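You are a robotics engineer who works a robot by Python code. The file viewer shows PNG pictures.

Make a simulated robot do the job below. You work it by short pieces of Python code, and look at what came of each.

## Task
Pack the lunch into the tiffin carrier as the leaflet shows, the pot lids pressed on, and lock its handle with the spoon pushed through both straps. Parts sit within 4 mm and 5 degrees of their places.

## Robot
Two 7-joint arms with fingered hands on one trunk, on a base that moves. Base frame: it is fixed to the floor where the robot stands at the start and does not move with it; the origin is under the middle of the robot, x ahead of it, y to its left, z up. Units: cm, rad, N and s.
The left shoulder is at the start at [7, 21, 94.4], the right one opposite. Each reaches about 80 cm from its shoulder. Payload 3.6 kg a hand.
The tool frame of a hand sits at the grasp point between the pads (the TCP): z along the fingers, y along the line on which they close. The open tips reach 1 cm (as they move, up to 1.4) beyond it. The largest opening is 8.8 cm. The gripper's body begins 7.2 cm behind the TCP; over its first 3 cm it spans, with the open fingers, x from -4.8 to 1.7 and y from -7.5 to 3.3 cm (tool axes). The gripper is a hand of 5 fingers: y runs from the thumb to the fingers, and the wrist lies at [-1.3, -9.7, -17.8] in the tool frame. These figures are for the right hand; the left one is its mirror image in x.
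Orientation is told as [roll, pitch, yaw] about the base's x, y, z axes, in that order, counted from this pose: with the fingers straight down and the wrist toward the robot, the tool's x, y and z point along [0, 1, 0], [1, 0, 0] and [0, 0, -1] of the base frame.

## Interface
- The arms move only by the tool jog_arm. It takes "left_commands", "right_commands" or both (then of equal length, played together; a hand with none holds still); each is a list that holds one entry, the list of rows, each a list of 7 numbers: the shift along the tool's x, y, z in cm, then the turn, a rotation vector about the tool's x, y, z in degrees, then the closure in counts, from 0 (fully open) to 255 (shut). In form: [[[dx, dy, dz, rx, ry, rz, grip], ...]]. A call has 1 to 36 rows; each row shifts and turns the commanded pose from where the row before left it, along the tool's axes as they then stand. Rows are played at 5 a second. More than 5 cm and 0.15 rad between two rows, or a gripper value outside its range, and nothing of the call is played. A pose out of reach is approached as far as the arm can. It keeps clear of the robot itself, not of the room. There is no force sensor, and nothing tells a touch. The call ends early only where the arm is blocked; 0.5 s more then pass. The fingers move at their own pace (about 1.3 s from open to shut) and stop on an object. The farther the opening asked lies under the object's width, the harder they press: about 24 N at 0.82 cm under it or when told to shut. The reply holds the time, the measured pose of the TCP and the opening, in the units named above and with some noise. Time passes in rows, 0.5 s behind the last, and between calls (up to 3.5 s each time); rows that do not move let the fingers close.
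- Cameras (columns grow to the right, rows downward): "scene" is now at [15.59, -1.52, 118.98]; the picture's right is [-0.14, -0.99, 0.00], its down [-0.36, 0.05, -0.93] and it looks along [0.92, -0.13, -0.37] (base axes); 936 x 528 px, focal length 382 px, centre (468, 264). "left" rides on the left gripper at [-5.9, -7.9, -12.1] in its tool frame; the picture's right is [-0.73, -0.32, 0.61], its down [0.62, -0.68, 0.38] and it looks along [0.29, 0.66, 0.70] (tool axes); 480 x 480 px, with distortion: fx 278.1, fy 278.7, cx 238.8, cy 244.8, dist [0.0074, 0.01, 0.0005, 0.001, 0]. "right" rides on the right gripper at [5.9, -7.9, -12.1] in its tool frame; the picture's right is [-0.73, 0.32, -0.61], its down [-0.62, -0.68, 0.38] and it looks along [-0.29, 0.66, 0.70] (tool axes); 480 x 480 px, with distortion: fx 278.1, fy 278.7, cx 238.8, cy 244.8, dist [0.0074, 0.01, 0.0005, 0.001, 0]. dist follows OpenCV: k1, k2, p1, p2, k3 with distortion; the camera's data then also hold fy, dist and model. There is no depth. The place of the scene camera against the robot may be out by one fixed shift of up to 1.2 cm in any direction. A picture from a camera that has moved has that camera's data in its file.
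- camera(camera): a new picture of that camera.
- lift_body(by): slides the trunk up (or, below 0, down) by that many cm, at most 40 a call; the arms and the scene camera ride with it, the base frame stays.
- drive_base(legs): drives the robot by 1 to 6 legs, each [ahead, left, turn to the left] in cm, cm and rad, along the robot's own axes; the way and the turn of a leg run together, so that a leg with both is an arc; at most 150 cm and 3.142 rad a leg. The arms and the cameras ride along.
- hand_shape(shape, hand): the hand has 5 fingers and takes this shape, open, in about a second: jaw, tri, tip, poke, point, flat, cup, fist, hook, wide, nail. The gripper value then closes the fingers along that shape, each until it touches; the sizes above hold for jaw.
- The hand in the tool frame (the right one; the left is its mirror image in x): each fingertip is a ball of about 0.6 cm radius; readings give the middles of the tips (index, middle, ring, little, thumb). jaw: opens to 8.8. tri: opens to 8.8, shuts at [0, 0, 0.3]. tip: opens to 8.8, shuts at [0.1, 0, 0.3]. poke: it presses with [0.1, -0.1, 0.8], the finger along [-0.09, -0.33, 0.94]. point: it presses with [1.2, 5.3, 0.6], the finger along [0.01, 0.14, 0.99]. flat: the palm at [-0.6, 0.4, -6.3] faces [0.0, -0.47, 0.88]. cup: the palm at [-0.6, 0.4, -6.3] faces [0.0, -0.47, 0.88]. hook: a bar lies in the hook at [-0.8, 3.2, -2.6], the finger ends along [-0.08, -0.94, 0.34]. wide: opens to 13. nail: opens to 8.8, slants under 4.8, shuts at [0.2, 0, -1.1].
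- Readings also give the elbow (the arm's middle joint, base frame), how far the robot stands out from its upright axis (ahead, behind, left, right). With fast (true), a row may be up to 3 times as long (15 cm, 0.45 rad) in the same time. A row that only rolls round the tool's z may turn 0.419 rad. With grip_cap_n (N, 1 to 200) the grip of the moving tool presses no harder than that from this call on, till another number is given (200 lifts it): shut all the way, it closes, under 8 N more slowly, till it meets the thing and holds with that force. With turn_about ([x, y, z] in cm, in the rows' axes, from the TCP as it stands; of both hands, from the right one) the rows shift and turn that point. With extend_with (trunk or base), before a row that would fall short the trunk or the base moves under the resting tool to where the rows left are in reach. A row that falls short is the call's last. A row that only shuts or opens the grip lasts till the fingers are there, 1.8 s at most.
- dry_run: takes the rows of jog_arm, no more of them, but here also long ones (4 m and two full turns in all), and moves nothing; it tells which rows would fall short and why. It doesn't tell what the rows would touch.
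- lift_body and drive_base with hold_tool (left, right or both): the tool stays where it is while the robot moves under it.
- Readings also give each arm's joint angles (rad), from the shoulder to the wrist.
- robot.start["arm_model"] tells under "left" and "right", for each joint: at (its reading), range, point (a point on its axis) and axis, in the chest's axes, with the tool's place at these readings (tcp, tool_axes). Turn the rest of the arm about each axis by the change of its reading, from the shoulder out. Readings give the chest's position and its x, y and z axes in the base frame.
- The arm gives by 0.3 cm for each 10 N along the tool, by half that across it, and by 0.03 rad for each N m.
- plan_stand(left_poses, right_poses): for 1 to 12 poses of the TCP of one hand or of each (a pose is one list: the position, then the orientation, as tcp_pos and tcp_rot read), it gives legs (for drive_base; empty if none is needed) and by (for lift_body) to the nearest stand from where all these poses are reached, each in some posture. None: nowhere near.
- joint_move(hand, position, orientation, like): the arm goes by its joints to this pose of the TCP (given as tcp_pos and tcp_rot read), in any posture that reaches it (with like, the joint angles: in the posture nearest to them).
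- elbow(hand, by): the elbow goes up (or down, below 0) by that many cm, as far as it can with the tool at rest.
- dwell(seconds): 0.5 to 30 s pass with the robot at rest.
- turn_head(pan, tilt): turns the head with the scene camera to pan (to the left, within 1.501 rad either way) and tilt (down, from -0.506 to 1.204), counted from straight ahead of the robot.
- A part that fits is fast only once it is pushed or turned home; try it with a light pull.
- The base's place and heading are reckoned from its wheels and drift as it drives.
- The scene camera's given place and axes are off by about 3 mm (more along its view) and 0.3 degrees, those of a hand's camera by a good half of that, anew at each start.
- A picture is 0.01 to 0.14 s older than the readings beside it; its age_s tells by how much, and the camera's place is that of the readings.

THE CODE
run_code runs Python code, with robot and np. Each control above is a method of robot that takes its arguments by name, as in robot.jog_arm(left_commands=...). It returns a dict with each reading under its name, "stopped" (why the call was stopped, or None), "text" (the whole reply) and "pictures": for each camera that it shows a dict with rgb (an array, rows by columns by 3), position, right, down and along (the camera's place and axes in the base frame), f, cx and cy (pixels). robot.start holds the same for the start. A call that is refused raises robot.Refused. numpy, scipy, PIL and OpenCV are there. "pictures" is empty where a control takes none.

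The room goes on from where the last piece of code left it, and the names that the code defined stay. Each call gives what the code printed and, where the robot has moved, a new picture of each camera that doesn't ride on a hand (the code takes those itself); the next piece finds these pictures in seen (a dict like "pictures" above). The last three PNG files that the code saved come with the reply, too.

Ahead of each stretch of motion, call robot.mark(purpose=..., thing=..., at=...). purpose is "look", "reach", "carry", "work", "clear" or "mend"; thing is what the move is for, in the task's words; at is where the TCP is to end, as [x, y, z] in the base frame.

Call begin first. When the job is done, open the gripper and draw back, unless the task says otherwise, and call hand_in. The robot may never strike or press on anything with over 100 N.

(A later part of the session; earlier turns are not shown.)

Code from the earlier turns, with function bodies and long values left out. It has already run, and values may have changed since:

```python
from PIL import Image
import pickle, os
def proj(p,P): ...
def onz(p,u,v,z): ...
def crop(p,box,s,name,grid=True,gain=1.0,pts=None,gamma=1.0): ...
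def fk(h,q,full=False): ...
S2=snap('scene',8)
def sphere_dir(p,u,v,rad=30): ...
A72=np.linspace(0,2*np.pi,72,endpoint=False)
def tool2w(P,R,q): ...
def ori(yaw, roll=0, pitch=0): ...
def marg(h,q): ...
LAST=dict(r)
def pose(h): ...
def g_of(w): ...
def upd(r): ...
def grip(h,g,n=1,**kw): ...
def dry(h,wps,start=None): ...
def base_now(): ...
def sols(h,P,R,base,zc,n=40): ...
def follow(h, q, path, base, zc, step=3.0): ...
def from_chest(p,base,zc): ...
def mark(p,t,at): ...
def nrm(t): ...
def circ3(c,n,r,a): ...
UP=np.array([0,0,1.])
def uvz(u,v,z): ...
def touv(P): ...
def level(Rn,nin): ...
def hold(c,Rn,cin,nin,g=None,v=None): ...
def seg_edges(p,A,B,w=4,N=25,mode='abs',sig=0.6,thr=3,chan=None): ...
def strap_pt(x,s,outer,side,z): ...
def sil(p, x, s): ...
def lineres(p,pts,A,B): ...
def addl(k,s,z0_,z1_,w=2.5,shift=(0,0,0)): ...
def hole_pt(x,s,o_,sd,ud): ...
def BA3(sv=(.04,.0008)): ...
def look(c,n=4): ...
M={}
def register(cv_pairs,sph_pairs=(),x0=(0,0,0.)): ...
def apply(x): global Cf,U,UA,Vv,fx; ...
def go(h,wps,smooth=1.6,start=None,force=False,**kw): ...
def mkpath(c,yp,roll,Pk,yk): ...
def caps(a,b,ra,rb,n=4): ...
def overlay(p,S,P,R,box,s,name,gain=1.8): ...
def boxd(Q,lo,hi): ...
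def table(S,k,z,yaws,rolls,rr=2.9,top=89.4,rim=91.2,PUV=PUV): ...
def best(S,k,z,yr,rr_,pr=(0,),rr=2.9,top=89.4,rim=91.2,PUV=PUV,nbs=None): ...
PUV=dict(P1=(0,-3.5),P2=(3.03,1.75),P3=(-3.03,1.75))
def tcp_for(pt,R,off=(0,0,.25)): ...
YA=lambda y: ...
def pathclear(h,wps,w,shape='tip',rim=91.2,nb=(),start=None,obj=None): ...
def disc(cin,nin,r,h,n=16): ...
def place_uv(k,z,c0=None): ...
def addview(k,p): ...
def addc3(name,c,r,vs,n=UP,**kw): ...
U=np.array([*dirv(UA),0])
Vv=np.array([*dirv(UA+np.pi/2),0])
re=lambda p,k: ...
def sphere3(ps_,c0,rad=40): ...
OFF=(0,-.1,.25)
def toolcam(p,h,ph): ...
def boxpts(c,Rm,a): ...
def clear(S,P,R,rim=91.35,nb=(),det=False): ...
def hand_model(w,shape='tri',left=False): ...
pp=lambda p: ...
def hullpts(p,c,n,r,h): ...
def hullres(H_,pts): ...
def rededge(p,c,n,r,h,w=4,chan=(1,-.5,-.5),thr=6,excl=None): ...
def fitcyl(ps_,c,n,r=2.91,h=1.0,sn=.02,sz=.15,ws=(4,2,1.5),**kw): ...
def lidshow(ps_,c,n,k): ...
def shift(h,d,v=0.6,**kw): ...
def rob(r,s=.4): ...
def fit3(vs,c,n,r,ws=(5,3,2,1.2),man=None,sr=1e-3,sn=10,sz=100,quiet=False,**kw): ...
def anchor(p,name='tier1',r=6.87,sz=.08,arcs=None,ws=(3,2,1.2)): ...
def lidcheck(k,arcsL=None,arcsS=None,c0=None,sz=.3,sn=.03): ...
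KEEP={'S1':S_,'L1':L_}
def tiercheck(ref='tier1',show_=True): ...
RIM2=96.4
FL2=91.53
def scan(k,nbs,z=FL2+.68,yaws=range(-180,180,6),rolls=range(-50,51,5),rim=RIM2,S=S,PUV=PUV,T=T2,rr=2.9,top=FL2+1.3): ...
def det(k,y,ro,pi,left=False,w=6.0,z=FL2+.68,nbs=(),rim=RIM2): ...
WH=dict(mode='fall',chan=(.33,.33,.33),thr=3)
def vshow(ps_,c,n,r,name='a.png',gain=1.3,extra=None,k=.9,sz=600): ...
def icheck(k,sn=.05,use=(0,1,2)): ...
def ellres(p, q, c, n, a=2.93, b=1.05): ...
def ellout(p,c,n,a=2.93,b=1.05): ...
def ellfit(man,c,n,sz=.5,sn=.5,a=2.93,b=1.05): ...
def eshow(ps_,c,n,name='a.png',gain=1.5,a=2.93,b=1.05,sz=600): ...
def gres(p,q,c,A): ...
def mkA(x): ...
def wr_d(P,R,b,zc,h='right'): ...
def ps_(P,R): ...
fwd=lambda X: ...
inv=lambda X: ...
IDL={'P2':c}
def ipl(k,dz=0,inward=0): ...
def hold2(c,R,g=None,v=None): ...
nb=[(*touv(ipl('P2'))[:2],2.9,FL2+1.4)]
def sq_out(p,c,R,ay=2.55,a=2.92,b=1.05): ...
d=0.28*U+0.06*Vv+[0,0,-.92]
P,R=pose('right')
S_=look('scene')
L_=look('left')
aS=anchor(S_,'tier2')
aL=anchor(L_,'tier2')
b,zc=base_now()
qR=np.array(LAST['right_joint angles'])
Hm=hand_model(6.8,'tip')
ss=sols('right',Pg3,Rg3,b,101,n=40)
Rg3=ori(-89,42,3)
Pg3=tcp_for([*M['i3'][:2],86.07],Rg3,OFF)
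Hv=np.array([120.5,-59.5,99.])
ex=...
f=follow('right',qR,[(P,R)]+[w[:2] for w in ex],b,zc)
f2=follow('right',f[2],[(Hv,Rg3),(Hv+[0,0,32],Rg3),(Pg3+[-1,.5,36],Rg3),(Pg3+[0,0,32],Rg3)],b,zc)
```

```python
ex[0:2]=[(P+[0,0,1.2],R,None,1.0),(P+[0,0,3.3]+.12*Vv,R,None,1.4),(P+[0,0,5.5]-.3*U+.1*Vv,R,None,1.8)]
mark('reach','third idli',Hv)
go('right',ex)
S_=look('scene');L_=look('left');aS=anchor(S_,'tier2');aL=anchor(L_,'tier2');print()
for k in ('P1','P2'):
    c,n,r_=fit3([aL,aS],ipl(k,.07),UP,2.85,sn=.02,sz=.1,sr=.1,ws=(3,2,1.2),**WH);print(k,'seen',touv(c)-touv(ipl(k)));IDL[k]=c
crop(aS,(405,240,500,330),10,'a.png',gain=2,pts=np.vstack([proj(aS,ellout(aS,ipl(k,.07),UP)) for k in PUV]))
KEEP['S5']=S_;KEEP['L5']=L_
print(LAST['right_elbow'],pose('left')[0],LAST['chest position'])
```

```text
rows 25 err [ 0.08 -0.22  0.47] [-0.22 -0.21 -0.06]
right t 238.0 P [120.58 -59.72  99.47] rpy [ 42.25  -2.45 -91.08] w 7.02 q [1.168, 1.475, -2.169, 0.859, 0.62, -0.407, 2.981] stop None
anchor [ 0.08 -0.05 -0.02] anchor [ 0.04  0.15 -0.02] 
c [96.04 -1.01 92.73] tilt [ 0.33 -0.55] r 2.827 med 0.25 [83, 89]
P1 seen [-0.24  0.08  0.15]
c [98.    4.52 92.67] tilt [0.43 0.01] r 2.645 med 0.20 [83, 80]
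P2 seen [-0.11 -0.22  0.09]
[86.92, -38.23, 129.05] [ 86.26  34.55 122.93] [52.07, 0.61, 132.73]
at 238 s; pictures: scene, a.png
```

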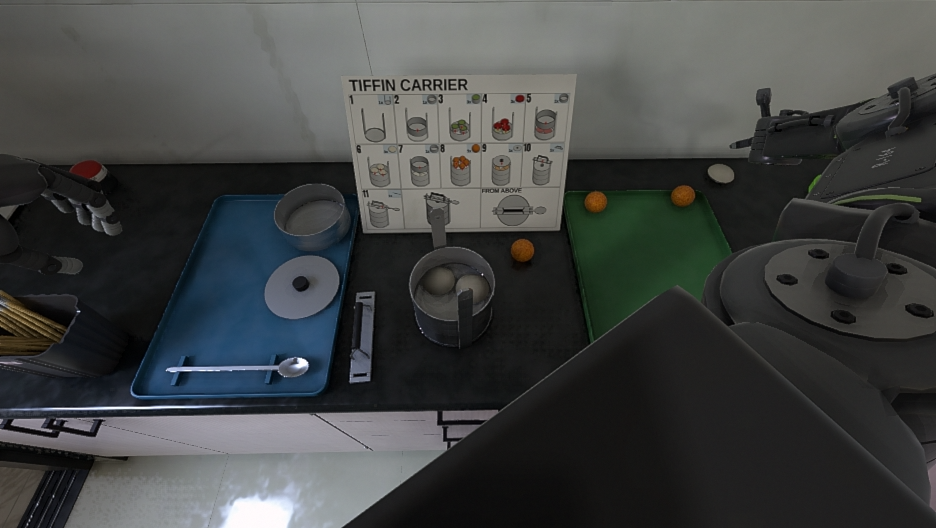

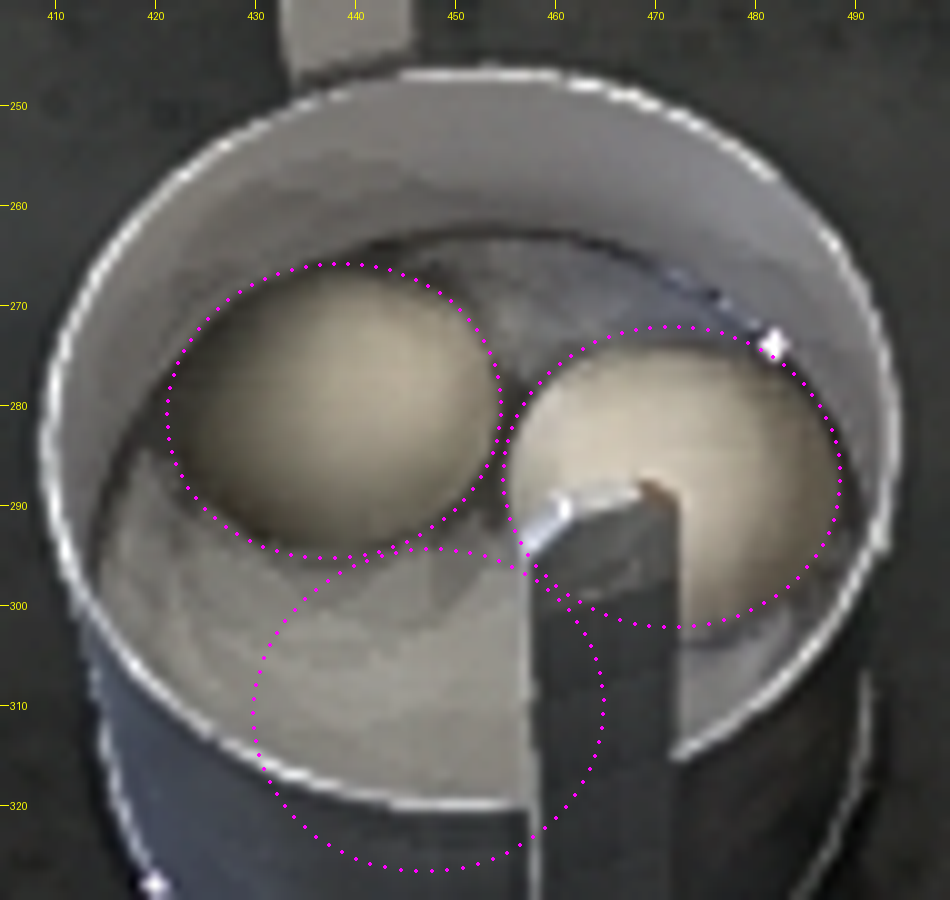

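```python
mark('reach','third idli',Hv)
upd(robot.lift_body(by=-30.5,hold_tool='right'));print(LAST['stopped'],LAST['chest position'],pose('right')[0],pose('left')[0],LAST['right_elbow'],LAST['right_joint angles'])
R_=look('right');S_=look('scene')
c,n,r_=fit3([R_],M['i3'],UP,2.92,sn=1e-4,sz=.01,sr=.1,ws=(6,4,3,2,1.2),**WH)
c2,n,r_=fit3([R_,KEEP['S5']],c,UP,2.92,sn=1e-4,sz=.2,sr=.1,ws=(3,2,1.2),**WH)
crop(R_,(0,0,480,480),2,'b.png',gain=1.3,pts=proj(R_,circ3(c,UP,r_,A72[::2])))
Pg3=tcp_for([*c[:2],86.07],Rg3,OFF);print(dry('right',[(Pg3+[-.8,.4,4],Rg3),(Pg3,Rg3)]))
```

```text
None [51.94, 0.56, 102.22] [120.6  -59.71  99.49] [86.29 34.64 92.33] [80.35, -42.55, 103.48] [1.499, 1.778, -1.192, 1.141, 0.785, -1.138, 1.756]
c [125.62 -62.51  86.33] tilt [-0.  0.] r 2.931 med 0.12 [84]
c [125.58 -62.45  86.47] tilt [0. 0.] r 2.916 med 0.19 [84, 91]
every row is in reach
right fingertips at the last pose, as now bent (base frame): [[125.6, -66.4, 86.1], [122.3, -61.9, 88.6], [120.7, -61.6, 88.2], [119.6, -61.5, 87.9], [125.7, -58.4, 85.8]]
at 243 s; pictures: scene, b.png
```

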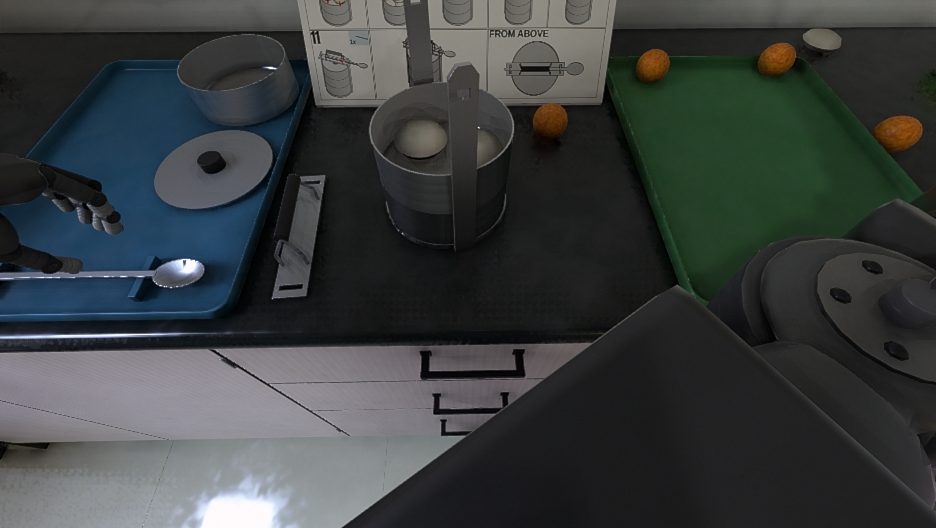

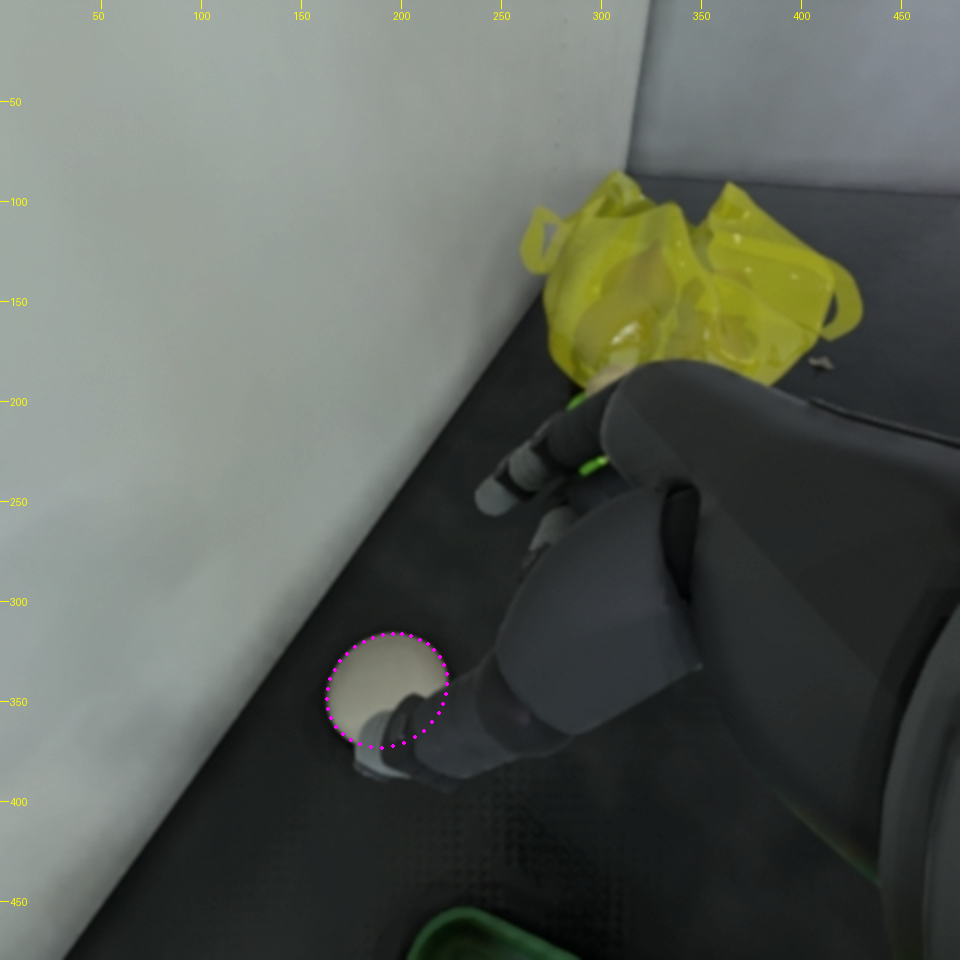

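```python
M['i3']=np.array([125.6,-62.48,86.43])
for ro in (36,38,40):
    Rg3=ori(-88,ro,2.5);Pg3=tcp_for([*M['i3'][:2],86.13],Rg3,OFF);t=dry('right',[(Pg3+[-.5,.3,4],Rg3),(Pg3,Rg3)]);print(ro,round(wr_d(Pg3,Rg3,*base_now()),2),t)
    if 'every row' in t and wr_d(Pg3,Rg3,*base_now())<59.35:break
mark('reach','third idli',Pg3)
go('right',[(Pg3+[-.5,.3,4],Rg3,None,2.5),(Pg3+[0,0,1.2],Rg3,None,1.4),(Pg3,Rg3,None,.7)])
R_=look('right');P,R=pose('right')
c,n,r_=fit3([R_],M['i3'],UP,2.92,sn=1e-4,sz=.01,ws=(4,3,2,1.2),**WH);print(R.T@(c-P),[tool2w(P,R,np.array([t]))[0] for t in LAST['right_fingertips']])
vshow((R_,),c,n,2.92,k=1.3,sz=900)
```

```text
36 59.53 every row is in reach
right fingertips at the last pose, as now bent (base frame): [[125.7, -66.3, 86.1], [122.6, -62.0, 89.0], [121.0, -61.7, 88.8], [119.9, -61.6, 88.6], [125.6, -58.3, 85.9]]
38 59.21 every row is in reach
right fingertips at the last pose, as now bent (base frame): [[125.7, -66.4, 86.1], [122.5, -62.0, 88.9], [120.9, -61.7, 88.6], [119.8, -61.6, 88.4], [125.6, -58.4, 85.9]]
rows 10 err [-0.18 -0.09  0.09] [ 0.22 -0.04 -0.27]
right t 246.4 P [125.26 -62.66  86.42] rpy [ 38.07  -1.75 -89.81] w 7.02 q [1.281, 1.506, -1.386, 0.592, 1.054, -0.737, 1.674] stop None
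c [125.4  -63.02  86.43] tilt [ 0. -0.] r 2.920 med 0.19 [41]
[0.1  0.35 0.08] [array([125.5 , -66.63,  86.18]), array([122.31, -62.29,  88.96]), array([120.69, -62.04,  88.74]), array([119.64, -61.95,  88.54]), array([125.43, -58.64,  86.04])]
at 246 s; pictures: scene, a.png
```

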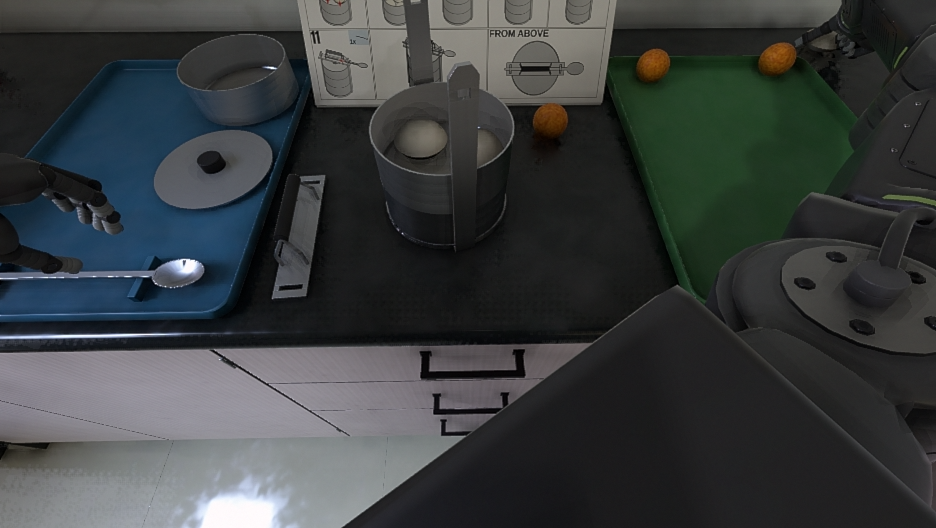

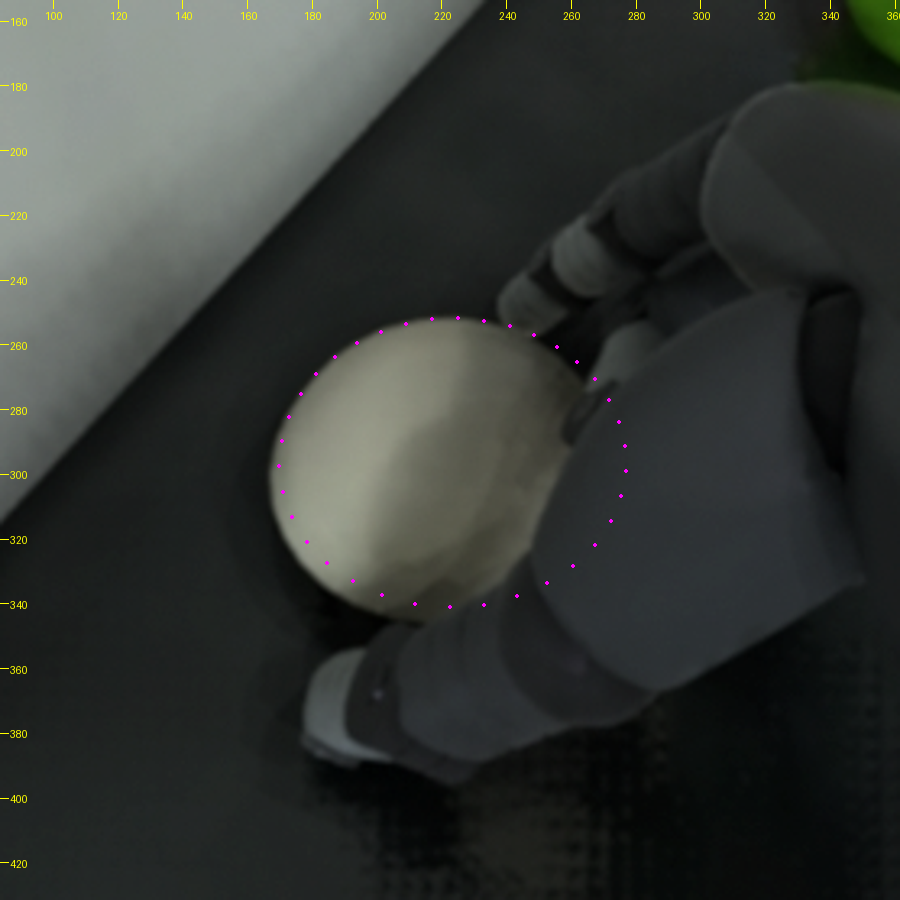

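```python
grip('right',255,grip_cap_n=3)
R0=look('right');P,R=pose('right')
def pts_edge(p,c,n,w=5,thr=3,**kw):
    q=proj(p,ellout(p,c,n));return q
c,n,r_=fit3([R0],np.array([125.55,-62.6,86.43]),UP,2.92,sn=1e-4,sz=.01,ws=(3,2,1.2),**WH);print(R.T@(c-P))
eshow((R_,R0),c,UP)
Rp3=ori(YA(57),28,0)
for ro in (25,28,30,32,34):
  for y in (54,57,60,63):
    Rp3=ori(YA(y),ro,1);nb=[(*touv(ipl('P2'))[:2],2.9,FL2+1.4),(*touv(ipl('P1')-.2*U)[:2],2.9,FL2+1.4)]
    d=clear(hand_model(6.,'tip'),tcp_for(ipl('P3',-.2),Rp3,OFF),Rp3,RIM2,nb,True);print(ro,y,d['wall'],d['near'][0],d['far'][0],d['nb0'][0],d['nb1'][0])
```

```text
w 5.21 [[0.0, 3.09, 0.34], [-0.76, -0.22, -4.46], [-2.05, -0.51, -5.03], [-3.1, -0.67, -5.55], [-0.01, -3.3, 0.31]] None
c [125.4  -62.68  86.43] tilt [0. 0.] r 2.920 med 0.16 [52]
[0.13 0.02 0.07]
25 54 (0.83, [0.0, -4.0, -1.5]) 1.29 3.05 0.9 1.05
25 57 (0.98, [0.0, -4.0, -1.5]) 1.44 2.95 0.9 1.07
25 60 (0.98, [0.1, 3.6, 0.3]) 1.6 2.86 0.9 0.96
25 63 (0.84, [0.4, 3.8, -1.0]) 1.77 2.79 0.9 0.79
28 54 (0.87, [0.0, -3.6, 0.2]) 1.29 2.85 0.7 0.85
28 57 (1.0, [0.0, -3.6, 0.2]) 1.44 2.74 0.7 0.87
28 60 (0.98, [0.1, 3.6, 0.3]) 1.6 2.64 0.7 0.88
28 63 (0.85, [0.1, 3.6, 0.3]) 1.77 2.57 0.7 0.71
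30 54 (0.87, [0.0, -3.6, 0.2]) 1.29 2.72 0.56 0.72
30 57 (1.0, [0.0, -3.6, 0.2]) 1.44 2.6 0.56 0.73
30 60 (0.98, [0.1, 3.6, 0.3]) 1.6 2.51 0.56 0.77
30 63 (0.85, [0.1, 3.6, 0.3]) 1.77 2.42 0.56 0.65
32 54 (0.87, [0.0, -3.6, 0.2]) 1.29 2.6 0.42 0.58
32 57 (1.0, [0.0, -3.6, 0.2]) 1.44 2.48 0.42 0.59
32 60 (0.98, [0.1, 3.6, 0.3]) 1.6 2.37 0.42 0.64
32 63 (0.85, [0.1, 3.6, 0.3]) 1.77 2.29 0.42 0.59
34 54 (0.8, [-3.4, -3.0, -9.5]) 1.29 2.48 0.27 0.44
34 57 (0.85, [-3.4, -3.0, -9.5]) 1.44 2.36 0.27 0.45
34 60 (0.89, [-3.4, -3.0, -9.5]) 1.6 2.25 0.27 0.5
34 63 (0.86, [0.1, 3.6, 0.3]) 1.77 2.16 0.27 0.53
at 248 s; pictures: scene, a.png
```

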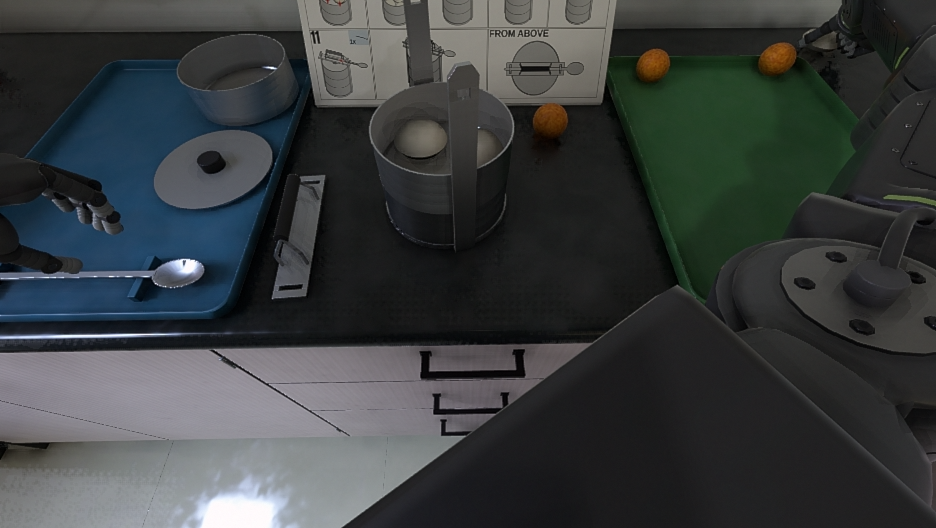

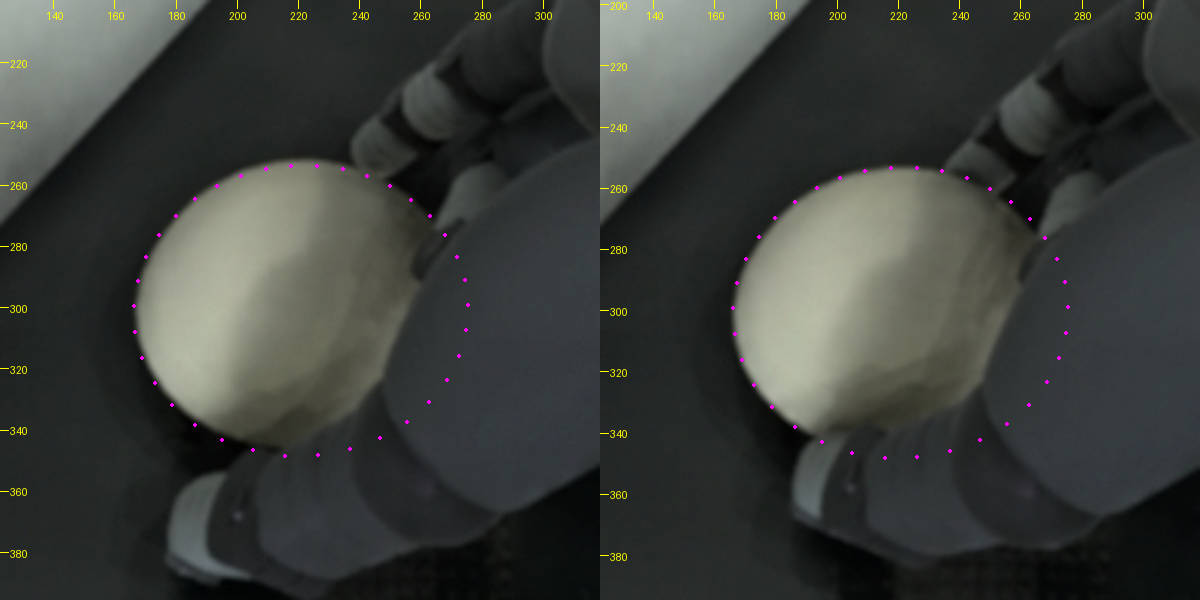

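```python
cin=R.T@(np.array([125.42,-62.6,86.43])-P);nin=R.T@UP;print(cin)
b,zc=base_now();qR=np.array(LAST['right_joint angles'])
def nbclear(P,R,w):
    S=hand_model(w,'tip');W_=tool2w(P,R,S[:,:3]);o=[]
    for k in ('P1','P2'):
        c=ipl(k,.07)-(.2*U if k=='P1' else 0);th=np.linspace(0,np.pi/2,30);rr=np.hypot(*(W_-c)[:,:2].T);zz=W_[:,2]-c[2]
        o.append(round(float((np.hypot(rr[:,None]-2.92*np.cos(th),zz[:,None]-1.05*np.sin(th)).min(1)-S[:,3]).min()),2))
    return o
for ro in (24,27,30):
    Rp3=ori(YA(59),ro,2);print(ro,nbclear(hold2(ipl('P3',.15),Rp3)[0],Rp3,6.))
Rp3=ori(YA(59),27,2)
tail=[hold2(ipl('P3',7.5)+1.5*U-13*Vv,Rp3,None,4.5),hold2(ipl('P3',7)+1.2*U-2*Vv,Rp3,None,3),hold2(ipl('P3',5,.6),Rp3,None,1.6),hold2(ipl('P3',1.4,.15),Rp3,None,1.3),hold2(ipl('P3',.1),Rp3)]
for dz in (18,22,26):
  for via in ([],[((112,-42,102),ori(-20,30,2),None,4.5)],[((104,-36,100),ori(20,30,2),None,4.5)]):
    f=follow('right',qR,[(P+[0,0,dz],R)]+[w[:2] for w in via+tail],b,zc+dz);print(dz,f[:2],np.round(f[2],2))
```

```text
[ 0.15 -0.06  0.07]
24 [1.12, 0.56]
27 [0.92, 0.35]
30 [0.73, 0.13]
18 (np.float64(0.02), np.float64(0.28)) [ 1.47  1.36 -1.92  2.19  1.82 -0.51 -0.06]
18 (np.float64(0.02), np.float64(0.28)) [ 1.46  1.36 -1.91  2.19  1.82 -0.52 -0.06]
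18 (np.float64(0.02), np.float64(0.28)) [ 1.52  1.35 -1.98  2.19  1.83 -0.5  -0.06]
22 (np.float64(0.02), np.float64(0.33)) [ 1.45  1.29 -2.04  2.12  1.85 -0.4  -0.15]
22 (np.float64(0.02), np.float64(0.33)) [ 1.45  1.3  -2.03  2.12  1.85 -0.4  -0.15]
22 (np.float64(0.02), np.float64(0.33)) [ 1.51  1.29 -2.1   2.12  1.87 -0.38 -0.17]
26 (np.float64(0.02), np.float64(0.37)) [ 1.41  1.22 -2.13  2.04  1.96 -0.29 -0.31]
26 (np.float64(0.02), np.float64(0.36)) [ 1.42  1.22 -2.13  2.04  1.97 -0.28 -0.31]
26 (np.float64(0.02), np.float64(0.26)) [ 1.46  1.21 -2.18  2.04  2.   -0.27 -0.34]
at 248 s; pictures: none, as the robot has not moved
```

```python
mark('carry','third idli',tail[3][0])
upd(robot.lift_body(by=20));print(LAST['stopped'],LAST['chest position'],LAST['right_grip_width'])
P,R=pose('right');R1_=look('right')
nb=[(*touv(ipl('P2'))[:2],2.9,FL2+1.4),(*touv(ipl('P1')-.2*U)[:2],2.9,FL2+1.4)]
w=[((108,-36,102),ori(-5,30,2),None,4.5)]+tail[:4]
pathclear('right',w,4.8,'tip',RIM2,nb,obj=disc(cin+nin*.5,nin,2.93,1.2))
go('right',w)
P,R=pose('right');S_=look('scene');R_=look('right');L_=look('left')
aS=anchor(S_,'tier2');aR=anchor(R_,'tier2');aL=anchor(L_,'tier2');ck=P+R@cin+(aR['position']-R_['position']);print('\nkin',touv(P+R@cin)-touv(ipl('P3')),touv(ck)-touv(ipl('P3')))
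def allshow(ps_,ck,R):
    ims=[]
    for p in ps_:
        q=proj(p,circ3(M['tier2']-[0,0,2],UP,6.87,A72));u0,v0=((q.max(0)+q.min(0))/2).astype(int);hw=int(max(np.ptp(q,axis=0))*.6)
        pts=np.vstack([proj(p,sq_out(p,ck,R)[::2])]+[proj(p,ellout(p,ipl(k,.07),UP)[::2]) for k in ('P1','P2')]+[proj(p,circ3(M['tier2'],UP,6.87,A72[::3]))])
        crop(p,(u0-hw,v0-hw,u0+hw,v0+hw),800/(2*hw)+1e-6,'t.png',gain=1.8,pts=pts);ims.append(np.array(Image.open('t.png'))[:800,:800])
    os.remove('t.png');Image.fromarray(np.hstack(ims[:2])).save('a.png');Image.fromarray(ims[2]).save('b.png')
allshow((aS,aR,aL),ck,R)
```

```text
None [52.02, 0.52, 122.17] 4.85
clear [49.4 48.  46.7 45.6 44.7 43.9 43.1 41.4 38.7 35.8 33.  30.1 27.3 24.4 21.5 18.7 15.8 13.  10.3  7.5  5.   3.   2.3  2.2  2.4  1.8  1.5  0.9  0.6  0.5  0.4] {'wall': (0.44, [2.8, -0.0, 1.5]), 'near': (1.25, [2.1, -2.1, 0.9]), 'far': (2.64, [-3.4, 1.8, -6.8]), 'nb0': (0.77, [-2.0, 2.0, -0.6]), 'nb1': (0.76, [-1.9, -2.2, -0.7])}
rows 31 err [-0.19  0.05 -0.33] [-0.4   0.16 -0.06]
right t 259.3 P [92.28  3.4  93.65] rpy [27.04 -1.35 71.03] w 0.0 q [1.545, 1.335, -2.051, 2.18, 1.826, -0.459, -0.075] stop None
anchor [ 0.12 -0.05 -0.02] anchor [-0.08  0.01 -0.08] anchor [-0.01  0.16 -0.  ] 
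kin [-0.05  0.02  1.07] [-0.12  0.05  0.99]
at 259 s; pictures: scene, a.png, b.png
```

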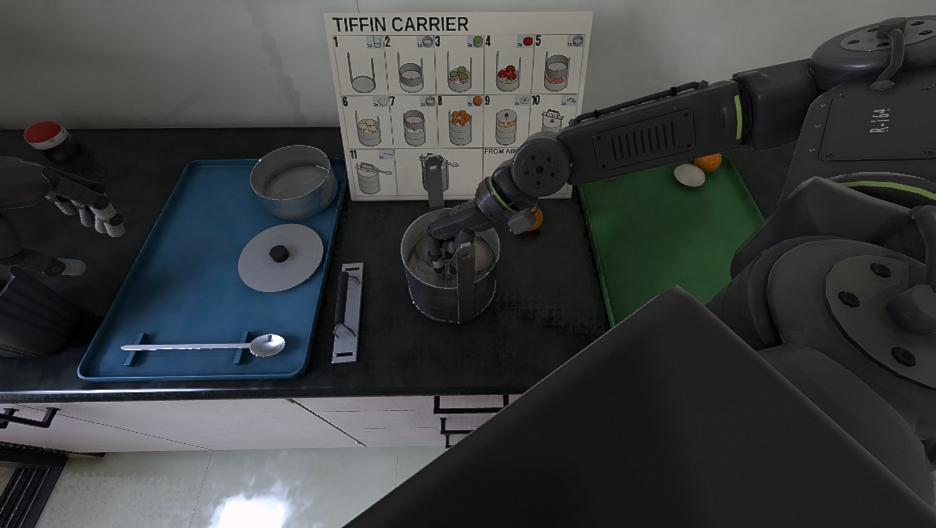

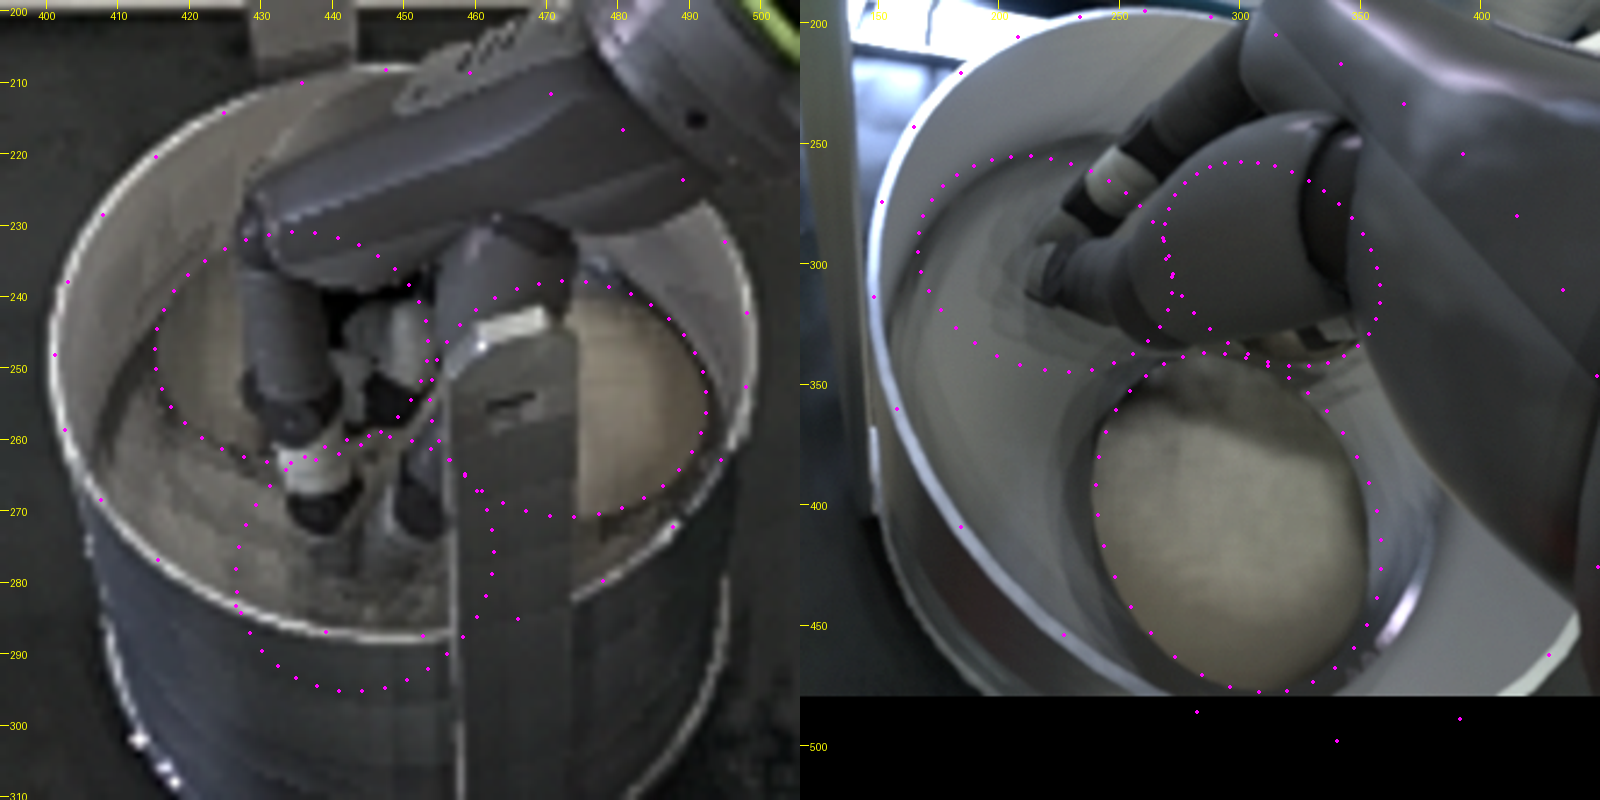

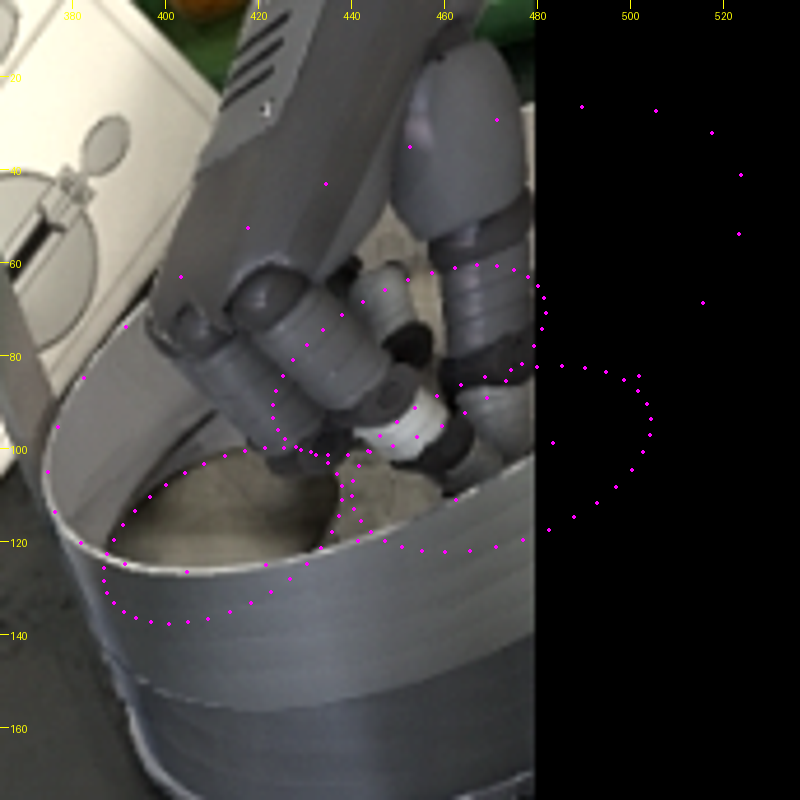

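```python
c0=onz(S_,689,175,86.85);print(c0)
c,n,r_=fit3([S_],c0,UP,2.92,sn=1e-4,sz=.01,sr=.1,ws=(4,3,2,1.2),**WH)
crop(S_,(660,140,740,200),12,'a.png',gain=1.8,pts=np.vstack([proj(S_,circ3(c,UP,2.92,A72[::3])),proj(S_,M['o3'])]))
print(M['o3'],M['o2'],np.linalg.norm((c-M['o3'])[:2]))
c1,n,r_=fit3([aR],ipl('P1',.07)-.15*U,UP,2.92,sn=1e-4,sz=.02,sr=.1,ws=(4,3,2,1.2),**WH);print(touv(c1)-touv(ipl('P1')))
crop(L_,(0,0,480,480),2,'b.png',gain=1.3)
```

```text
[115.56 -45.38  86.85]
c [115.56 -45.39  86.85] tilt [-0.  0.] r 2.941 med 0.17 [111]
[118.31 -49.71  87.98] [118.02 -30.05  87.96] 5.12425396189689
c [96.15 -1.06 92.65] tilt [-0.  0.] r 2.892 med 0.17 [52]
[-0.14  0.01  0.07]
at 259 s; pictures: a.png, b.png
```

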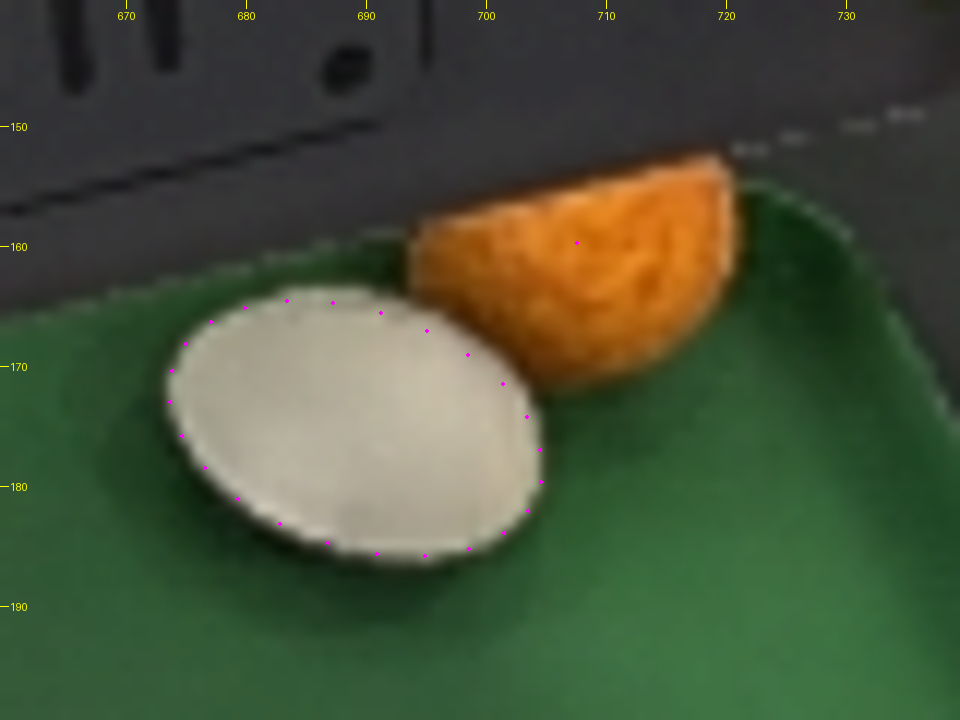

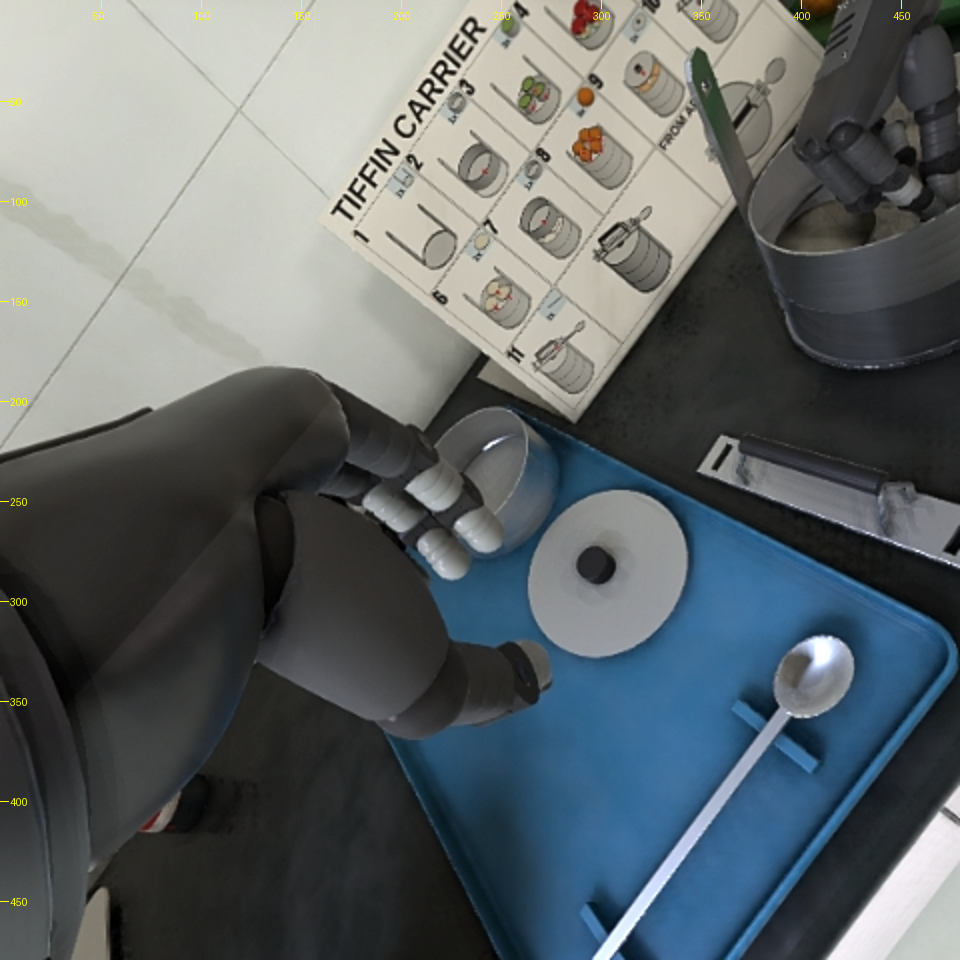

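```python
M['i3']=c.copy();b,zc=base_now();qR=np.array(LAST['right_joint angles'])
Hm=hand_model(6.8,'tip')
rolls=(-15,-10,-5,0,5,10,15,20)
print('     ',rolls)
for yaw in range(-130,100,10):
    row=[]
    for ro in rolls:
        Rg=ori(yaw,ro,0);Pg=tcp_for([*c[:2],86.38],Rg,OFF);W_=tool2w(Pg,Rg,Hm[:,:3])
        cl=(np.linalg.norm(W_-M['o3'],axis=1)-Hm[:,3]-2.2).min();row.append('%4.1f/%2.0f'%(cl,wr_d(Pg,Rg,b,zc)))
    print('%4d'%yaw,' '.join(row))
p=robot.start['pictures']['scene'];crop(p,(440,250,490,280),16,'a.png',gain=1.3)
print(S2['position']);q=proj(S2,M['i1'])[0].astype(int);crop(S2,(q[0]-40,q[1]-25,q[0]+40,q[1]+25),12,'b.png',gain=1.5)
```

```text
(-15, -10, -5, 0, 5, 10, 15, 20)
-130  1.4/64  1.7/63  2.0/61  2.3/60  2.5/59  2.6/57  2.7/56  2.8/55
-120  0.8/63  1.1/61  1.4/60  1.6/58  1.8/57  1.9/56  2.0/54  2.1/53
-110  0.2/61  0.4/60  0.7/58  0.9/57  1.1/55  1.2/54  1.3/53  1.4/52
-100 -0.5/60 -0.3/58 -0.0/57  0.2/55  0.3/54  0.5/53  0.6/51  0.7/50
 -90 -1.2/58 -1.0/57 -0.8/55 -0.6/54 -0.4/53 -0.3/51 -0.2/50 -0.1/49
 -80 -1.8/56 -1.6/55 -1.5/54 -1.3/53 -1.1/52 -1.0/50 -0.9/50 -0.8/49
 -70 -2.1/55 -2.1/54 -2.0/53 -1.8/52 -1.8/51 -1.7/50 -1.6/49 -1.5/49
 -60 -1.9/53 -1.9/52 -2.0/52 -2.0/51 -2.0/50 -2.0/50 -2.0/49 -2.0/49
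 -50 -1.3/52 -1.4/51 -1.5/51 -1.6/50 -1.7/50 -1.8/50 -1.8/50 -1.9/50
 -40 -0.6/51 -0.7/51 -0.8/50 -0.9/50 -1.0/50 -1.1/50 -1.3/50 -1.4/51
 -30  0.1/50  0.0/50 -0.1/50 -0.2/50 -0.3/51 -0.4/51 -0.6/51 -0.8/52
 -20  0.7/50  0.4/50  0.2/51 -0.0/51 -0.2/52 -0.4/52 -0.5/53 -0.6/54
 -10  0.7/50  0.4/50  0.1/51 -0.2/52 -0.5/53 -0.7/53 -1.0/54 -1.2/55
   0  0.9/50  0.5/51  0.2/52 -0.2/53 -0.5/54 -0.9/55 -1.2/56 -1.5/57
  10  1.1/51  0.8/52  0.4/53  0.0/54 -0.3/55 -0.7/57 -1.1/58 -1.4/59
  20  1.4/52  1.1/53  0.6/54  0.2/56 -0.3/57 -0.7/58 -1.1/60 -1.5/61
  30  1.6/53  1.2/54  0.8/56  0.4/57 -0.1/59 -0.5/60 -1.0/62 -1.5/63
  40  1.7/54  1.3/56  0.9/57  0.5/59  0.1/60 -0.4/62 -0.8/63 -1.3/65
  50  1.7/56  1.4/57  1.0/59  0.7/60  0.3/62 -0.1/63 -0.5/65 -0.8/67
  60  1.8/58  1.5/59  1.2/60  0.9/62  0.6/63  0.4/65  0.1/67 -0.1/68
  70  1.5/59  1.4/61  1.3/62  1.2/63  1.0/65  0.8/66  0.6/68  0.3/69
  80  0.8/61  0.7/62  0.6/63  0.4/65  0.3/66  0.1/67 -0.1/69 -0.3/70
  90  0.1/63  0.0/64 -0.1/65 -0.3/66 -0.4/67 -0.6/68 -0.8/70 -1.0/71
[ 59.94   4.91 118.72]
at 259 s; pictures: a.png, b.png
```

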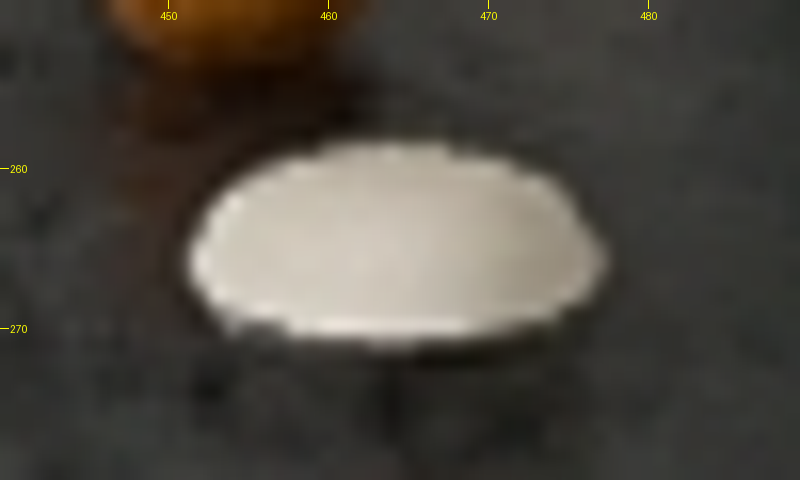

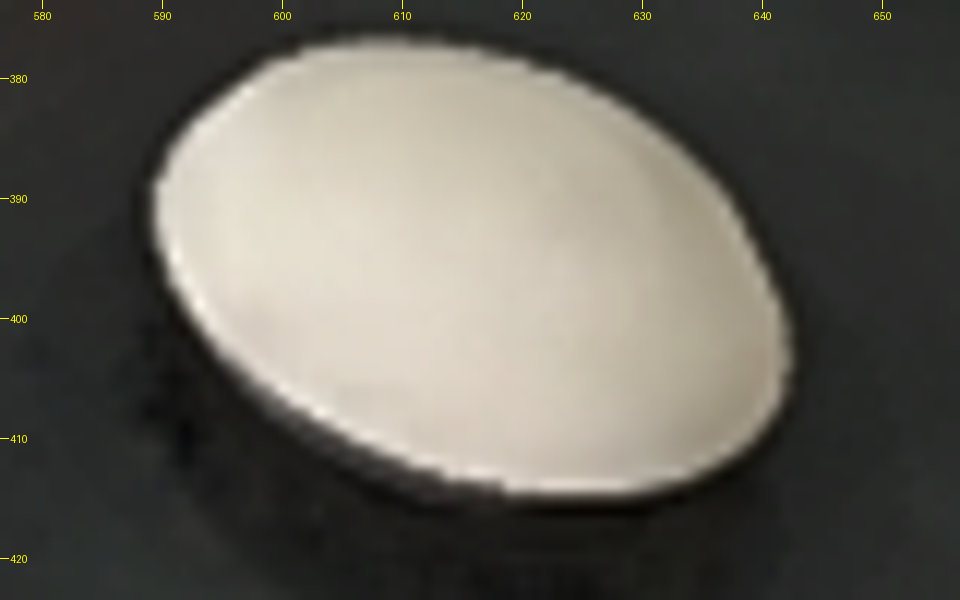

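```python
P,R=pose('right')
Rg=ori(32,-3,0);Pg=tcp_for([*M['i3'][:2],86.35],Rg,OFF)
ex=[(P+[0,0,4]+.4*U,R,None,2),(P+[0,0,6]+1.2*U-2*Vv,R,None,3),(P+[0,0,6.5]+2*U-13*Vv,ori(66,22),g_of(3),4.5),(Pg+[-2,5,9],ori(36,0),g_of(6.8),4.5),(Pg+[0,0,4.5],Rg,None,3)]
pathclear('right',ex,2.,'tip',RIM2,nb)
mark('mend','third idli',ex[-1][0])
go('right',ex)
R_=look('right');S_=look('scene')
c,n,r_=fit3([R_],M['i3'],UP,2.92,sn=1e-4,sz=.01,sr=.1,ws=(4,3,2,1.2),**WH)
q,a=sphere_dir(R_,*proj(R_,M['o3'])[0],60);print(onz(R_,*q,88.0),M['o3'])
crop(R_,(0,0,480,480),2,'b.png',gain=1.3,pts=proj(R_,ellout(R_,c,UP)[::2]))
```

```text
clear [ 1.9  2.3  2.2  2.2  2.6  2.9  5.4  9.1 13.3 17.4 21.5 25.7 29.9 34.2 37.1 38.3 39.3 39.7] {'wall': (2.24, [0.1, 1.6, 0.3]), 'near': (2.61, [0.0, -1.6, 0.2]), 'far': (2.73, [-3.4, 1.8, -6.8]), 'nb0': (2.22, [0.1, 1.6, 0.3]), 'nb1': (1.94, [0.0, -1.9, -0.7])}
rows 18 err [ 0.24  0.05 -0.04] [ 0.1  -0.31  0.13]
right t 264.2 P [115.87 -45.28  91.06] rpy [-3.07 -0.32 32.13] w 6.99 q [1.768, 1.728, -2.218, 1.019, 2.419, -0.747, -1.18] stop None
c [115.81 -45.35  86.85] tilt [-0. -0.] r 2.921 med 0.14 [96]
[118.72 -49.61  88.  ] [118.31 -49.71  87.98]
at 264 s; pictures: scene, b.png
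```

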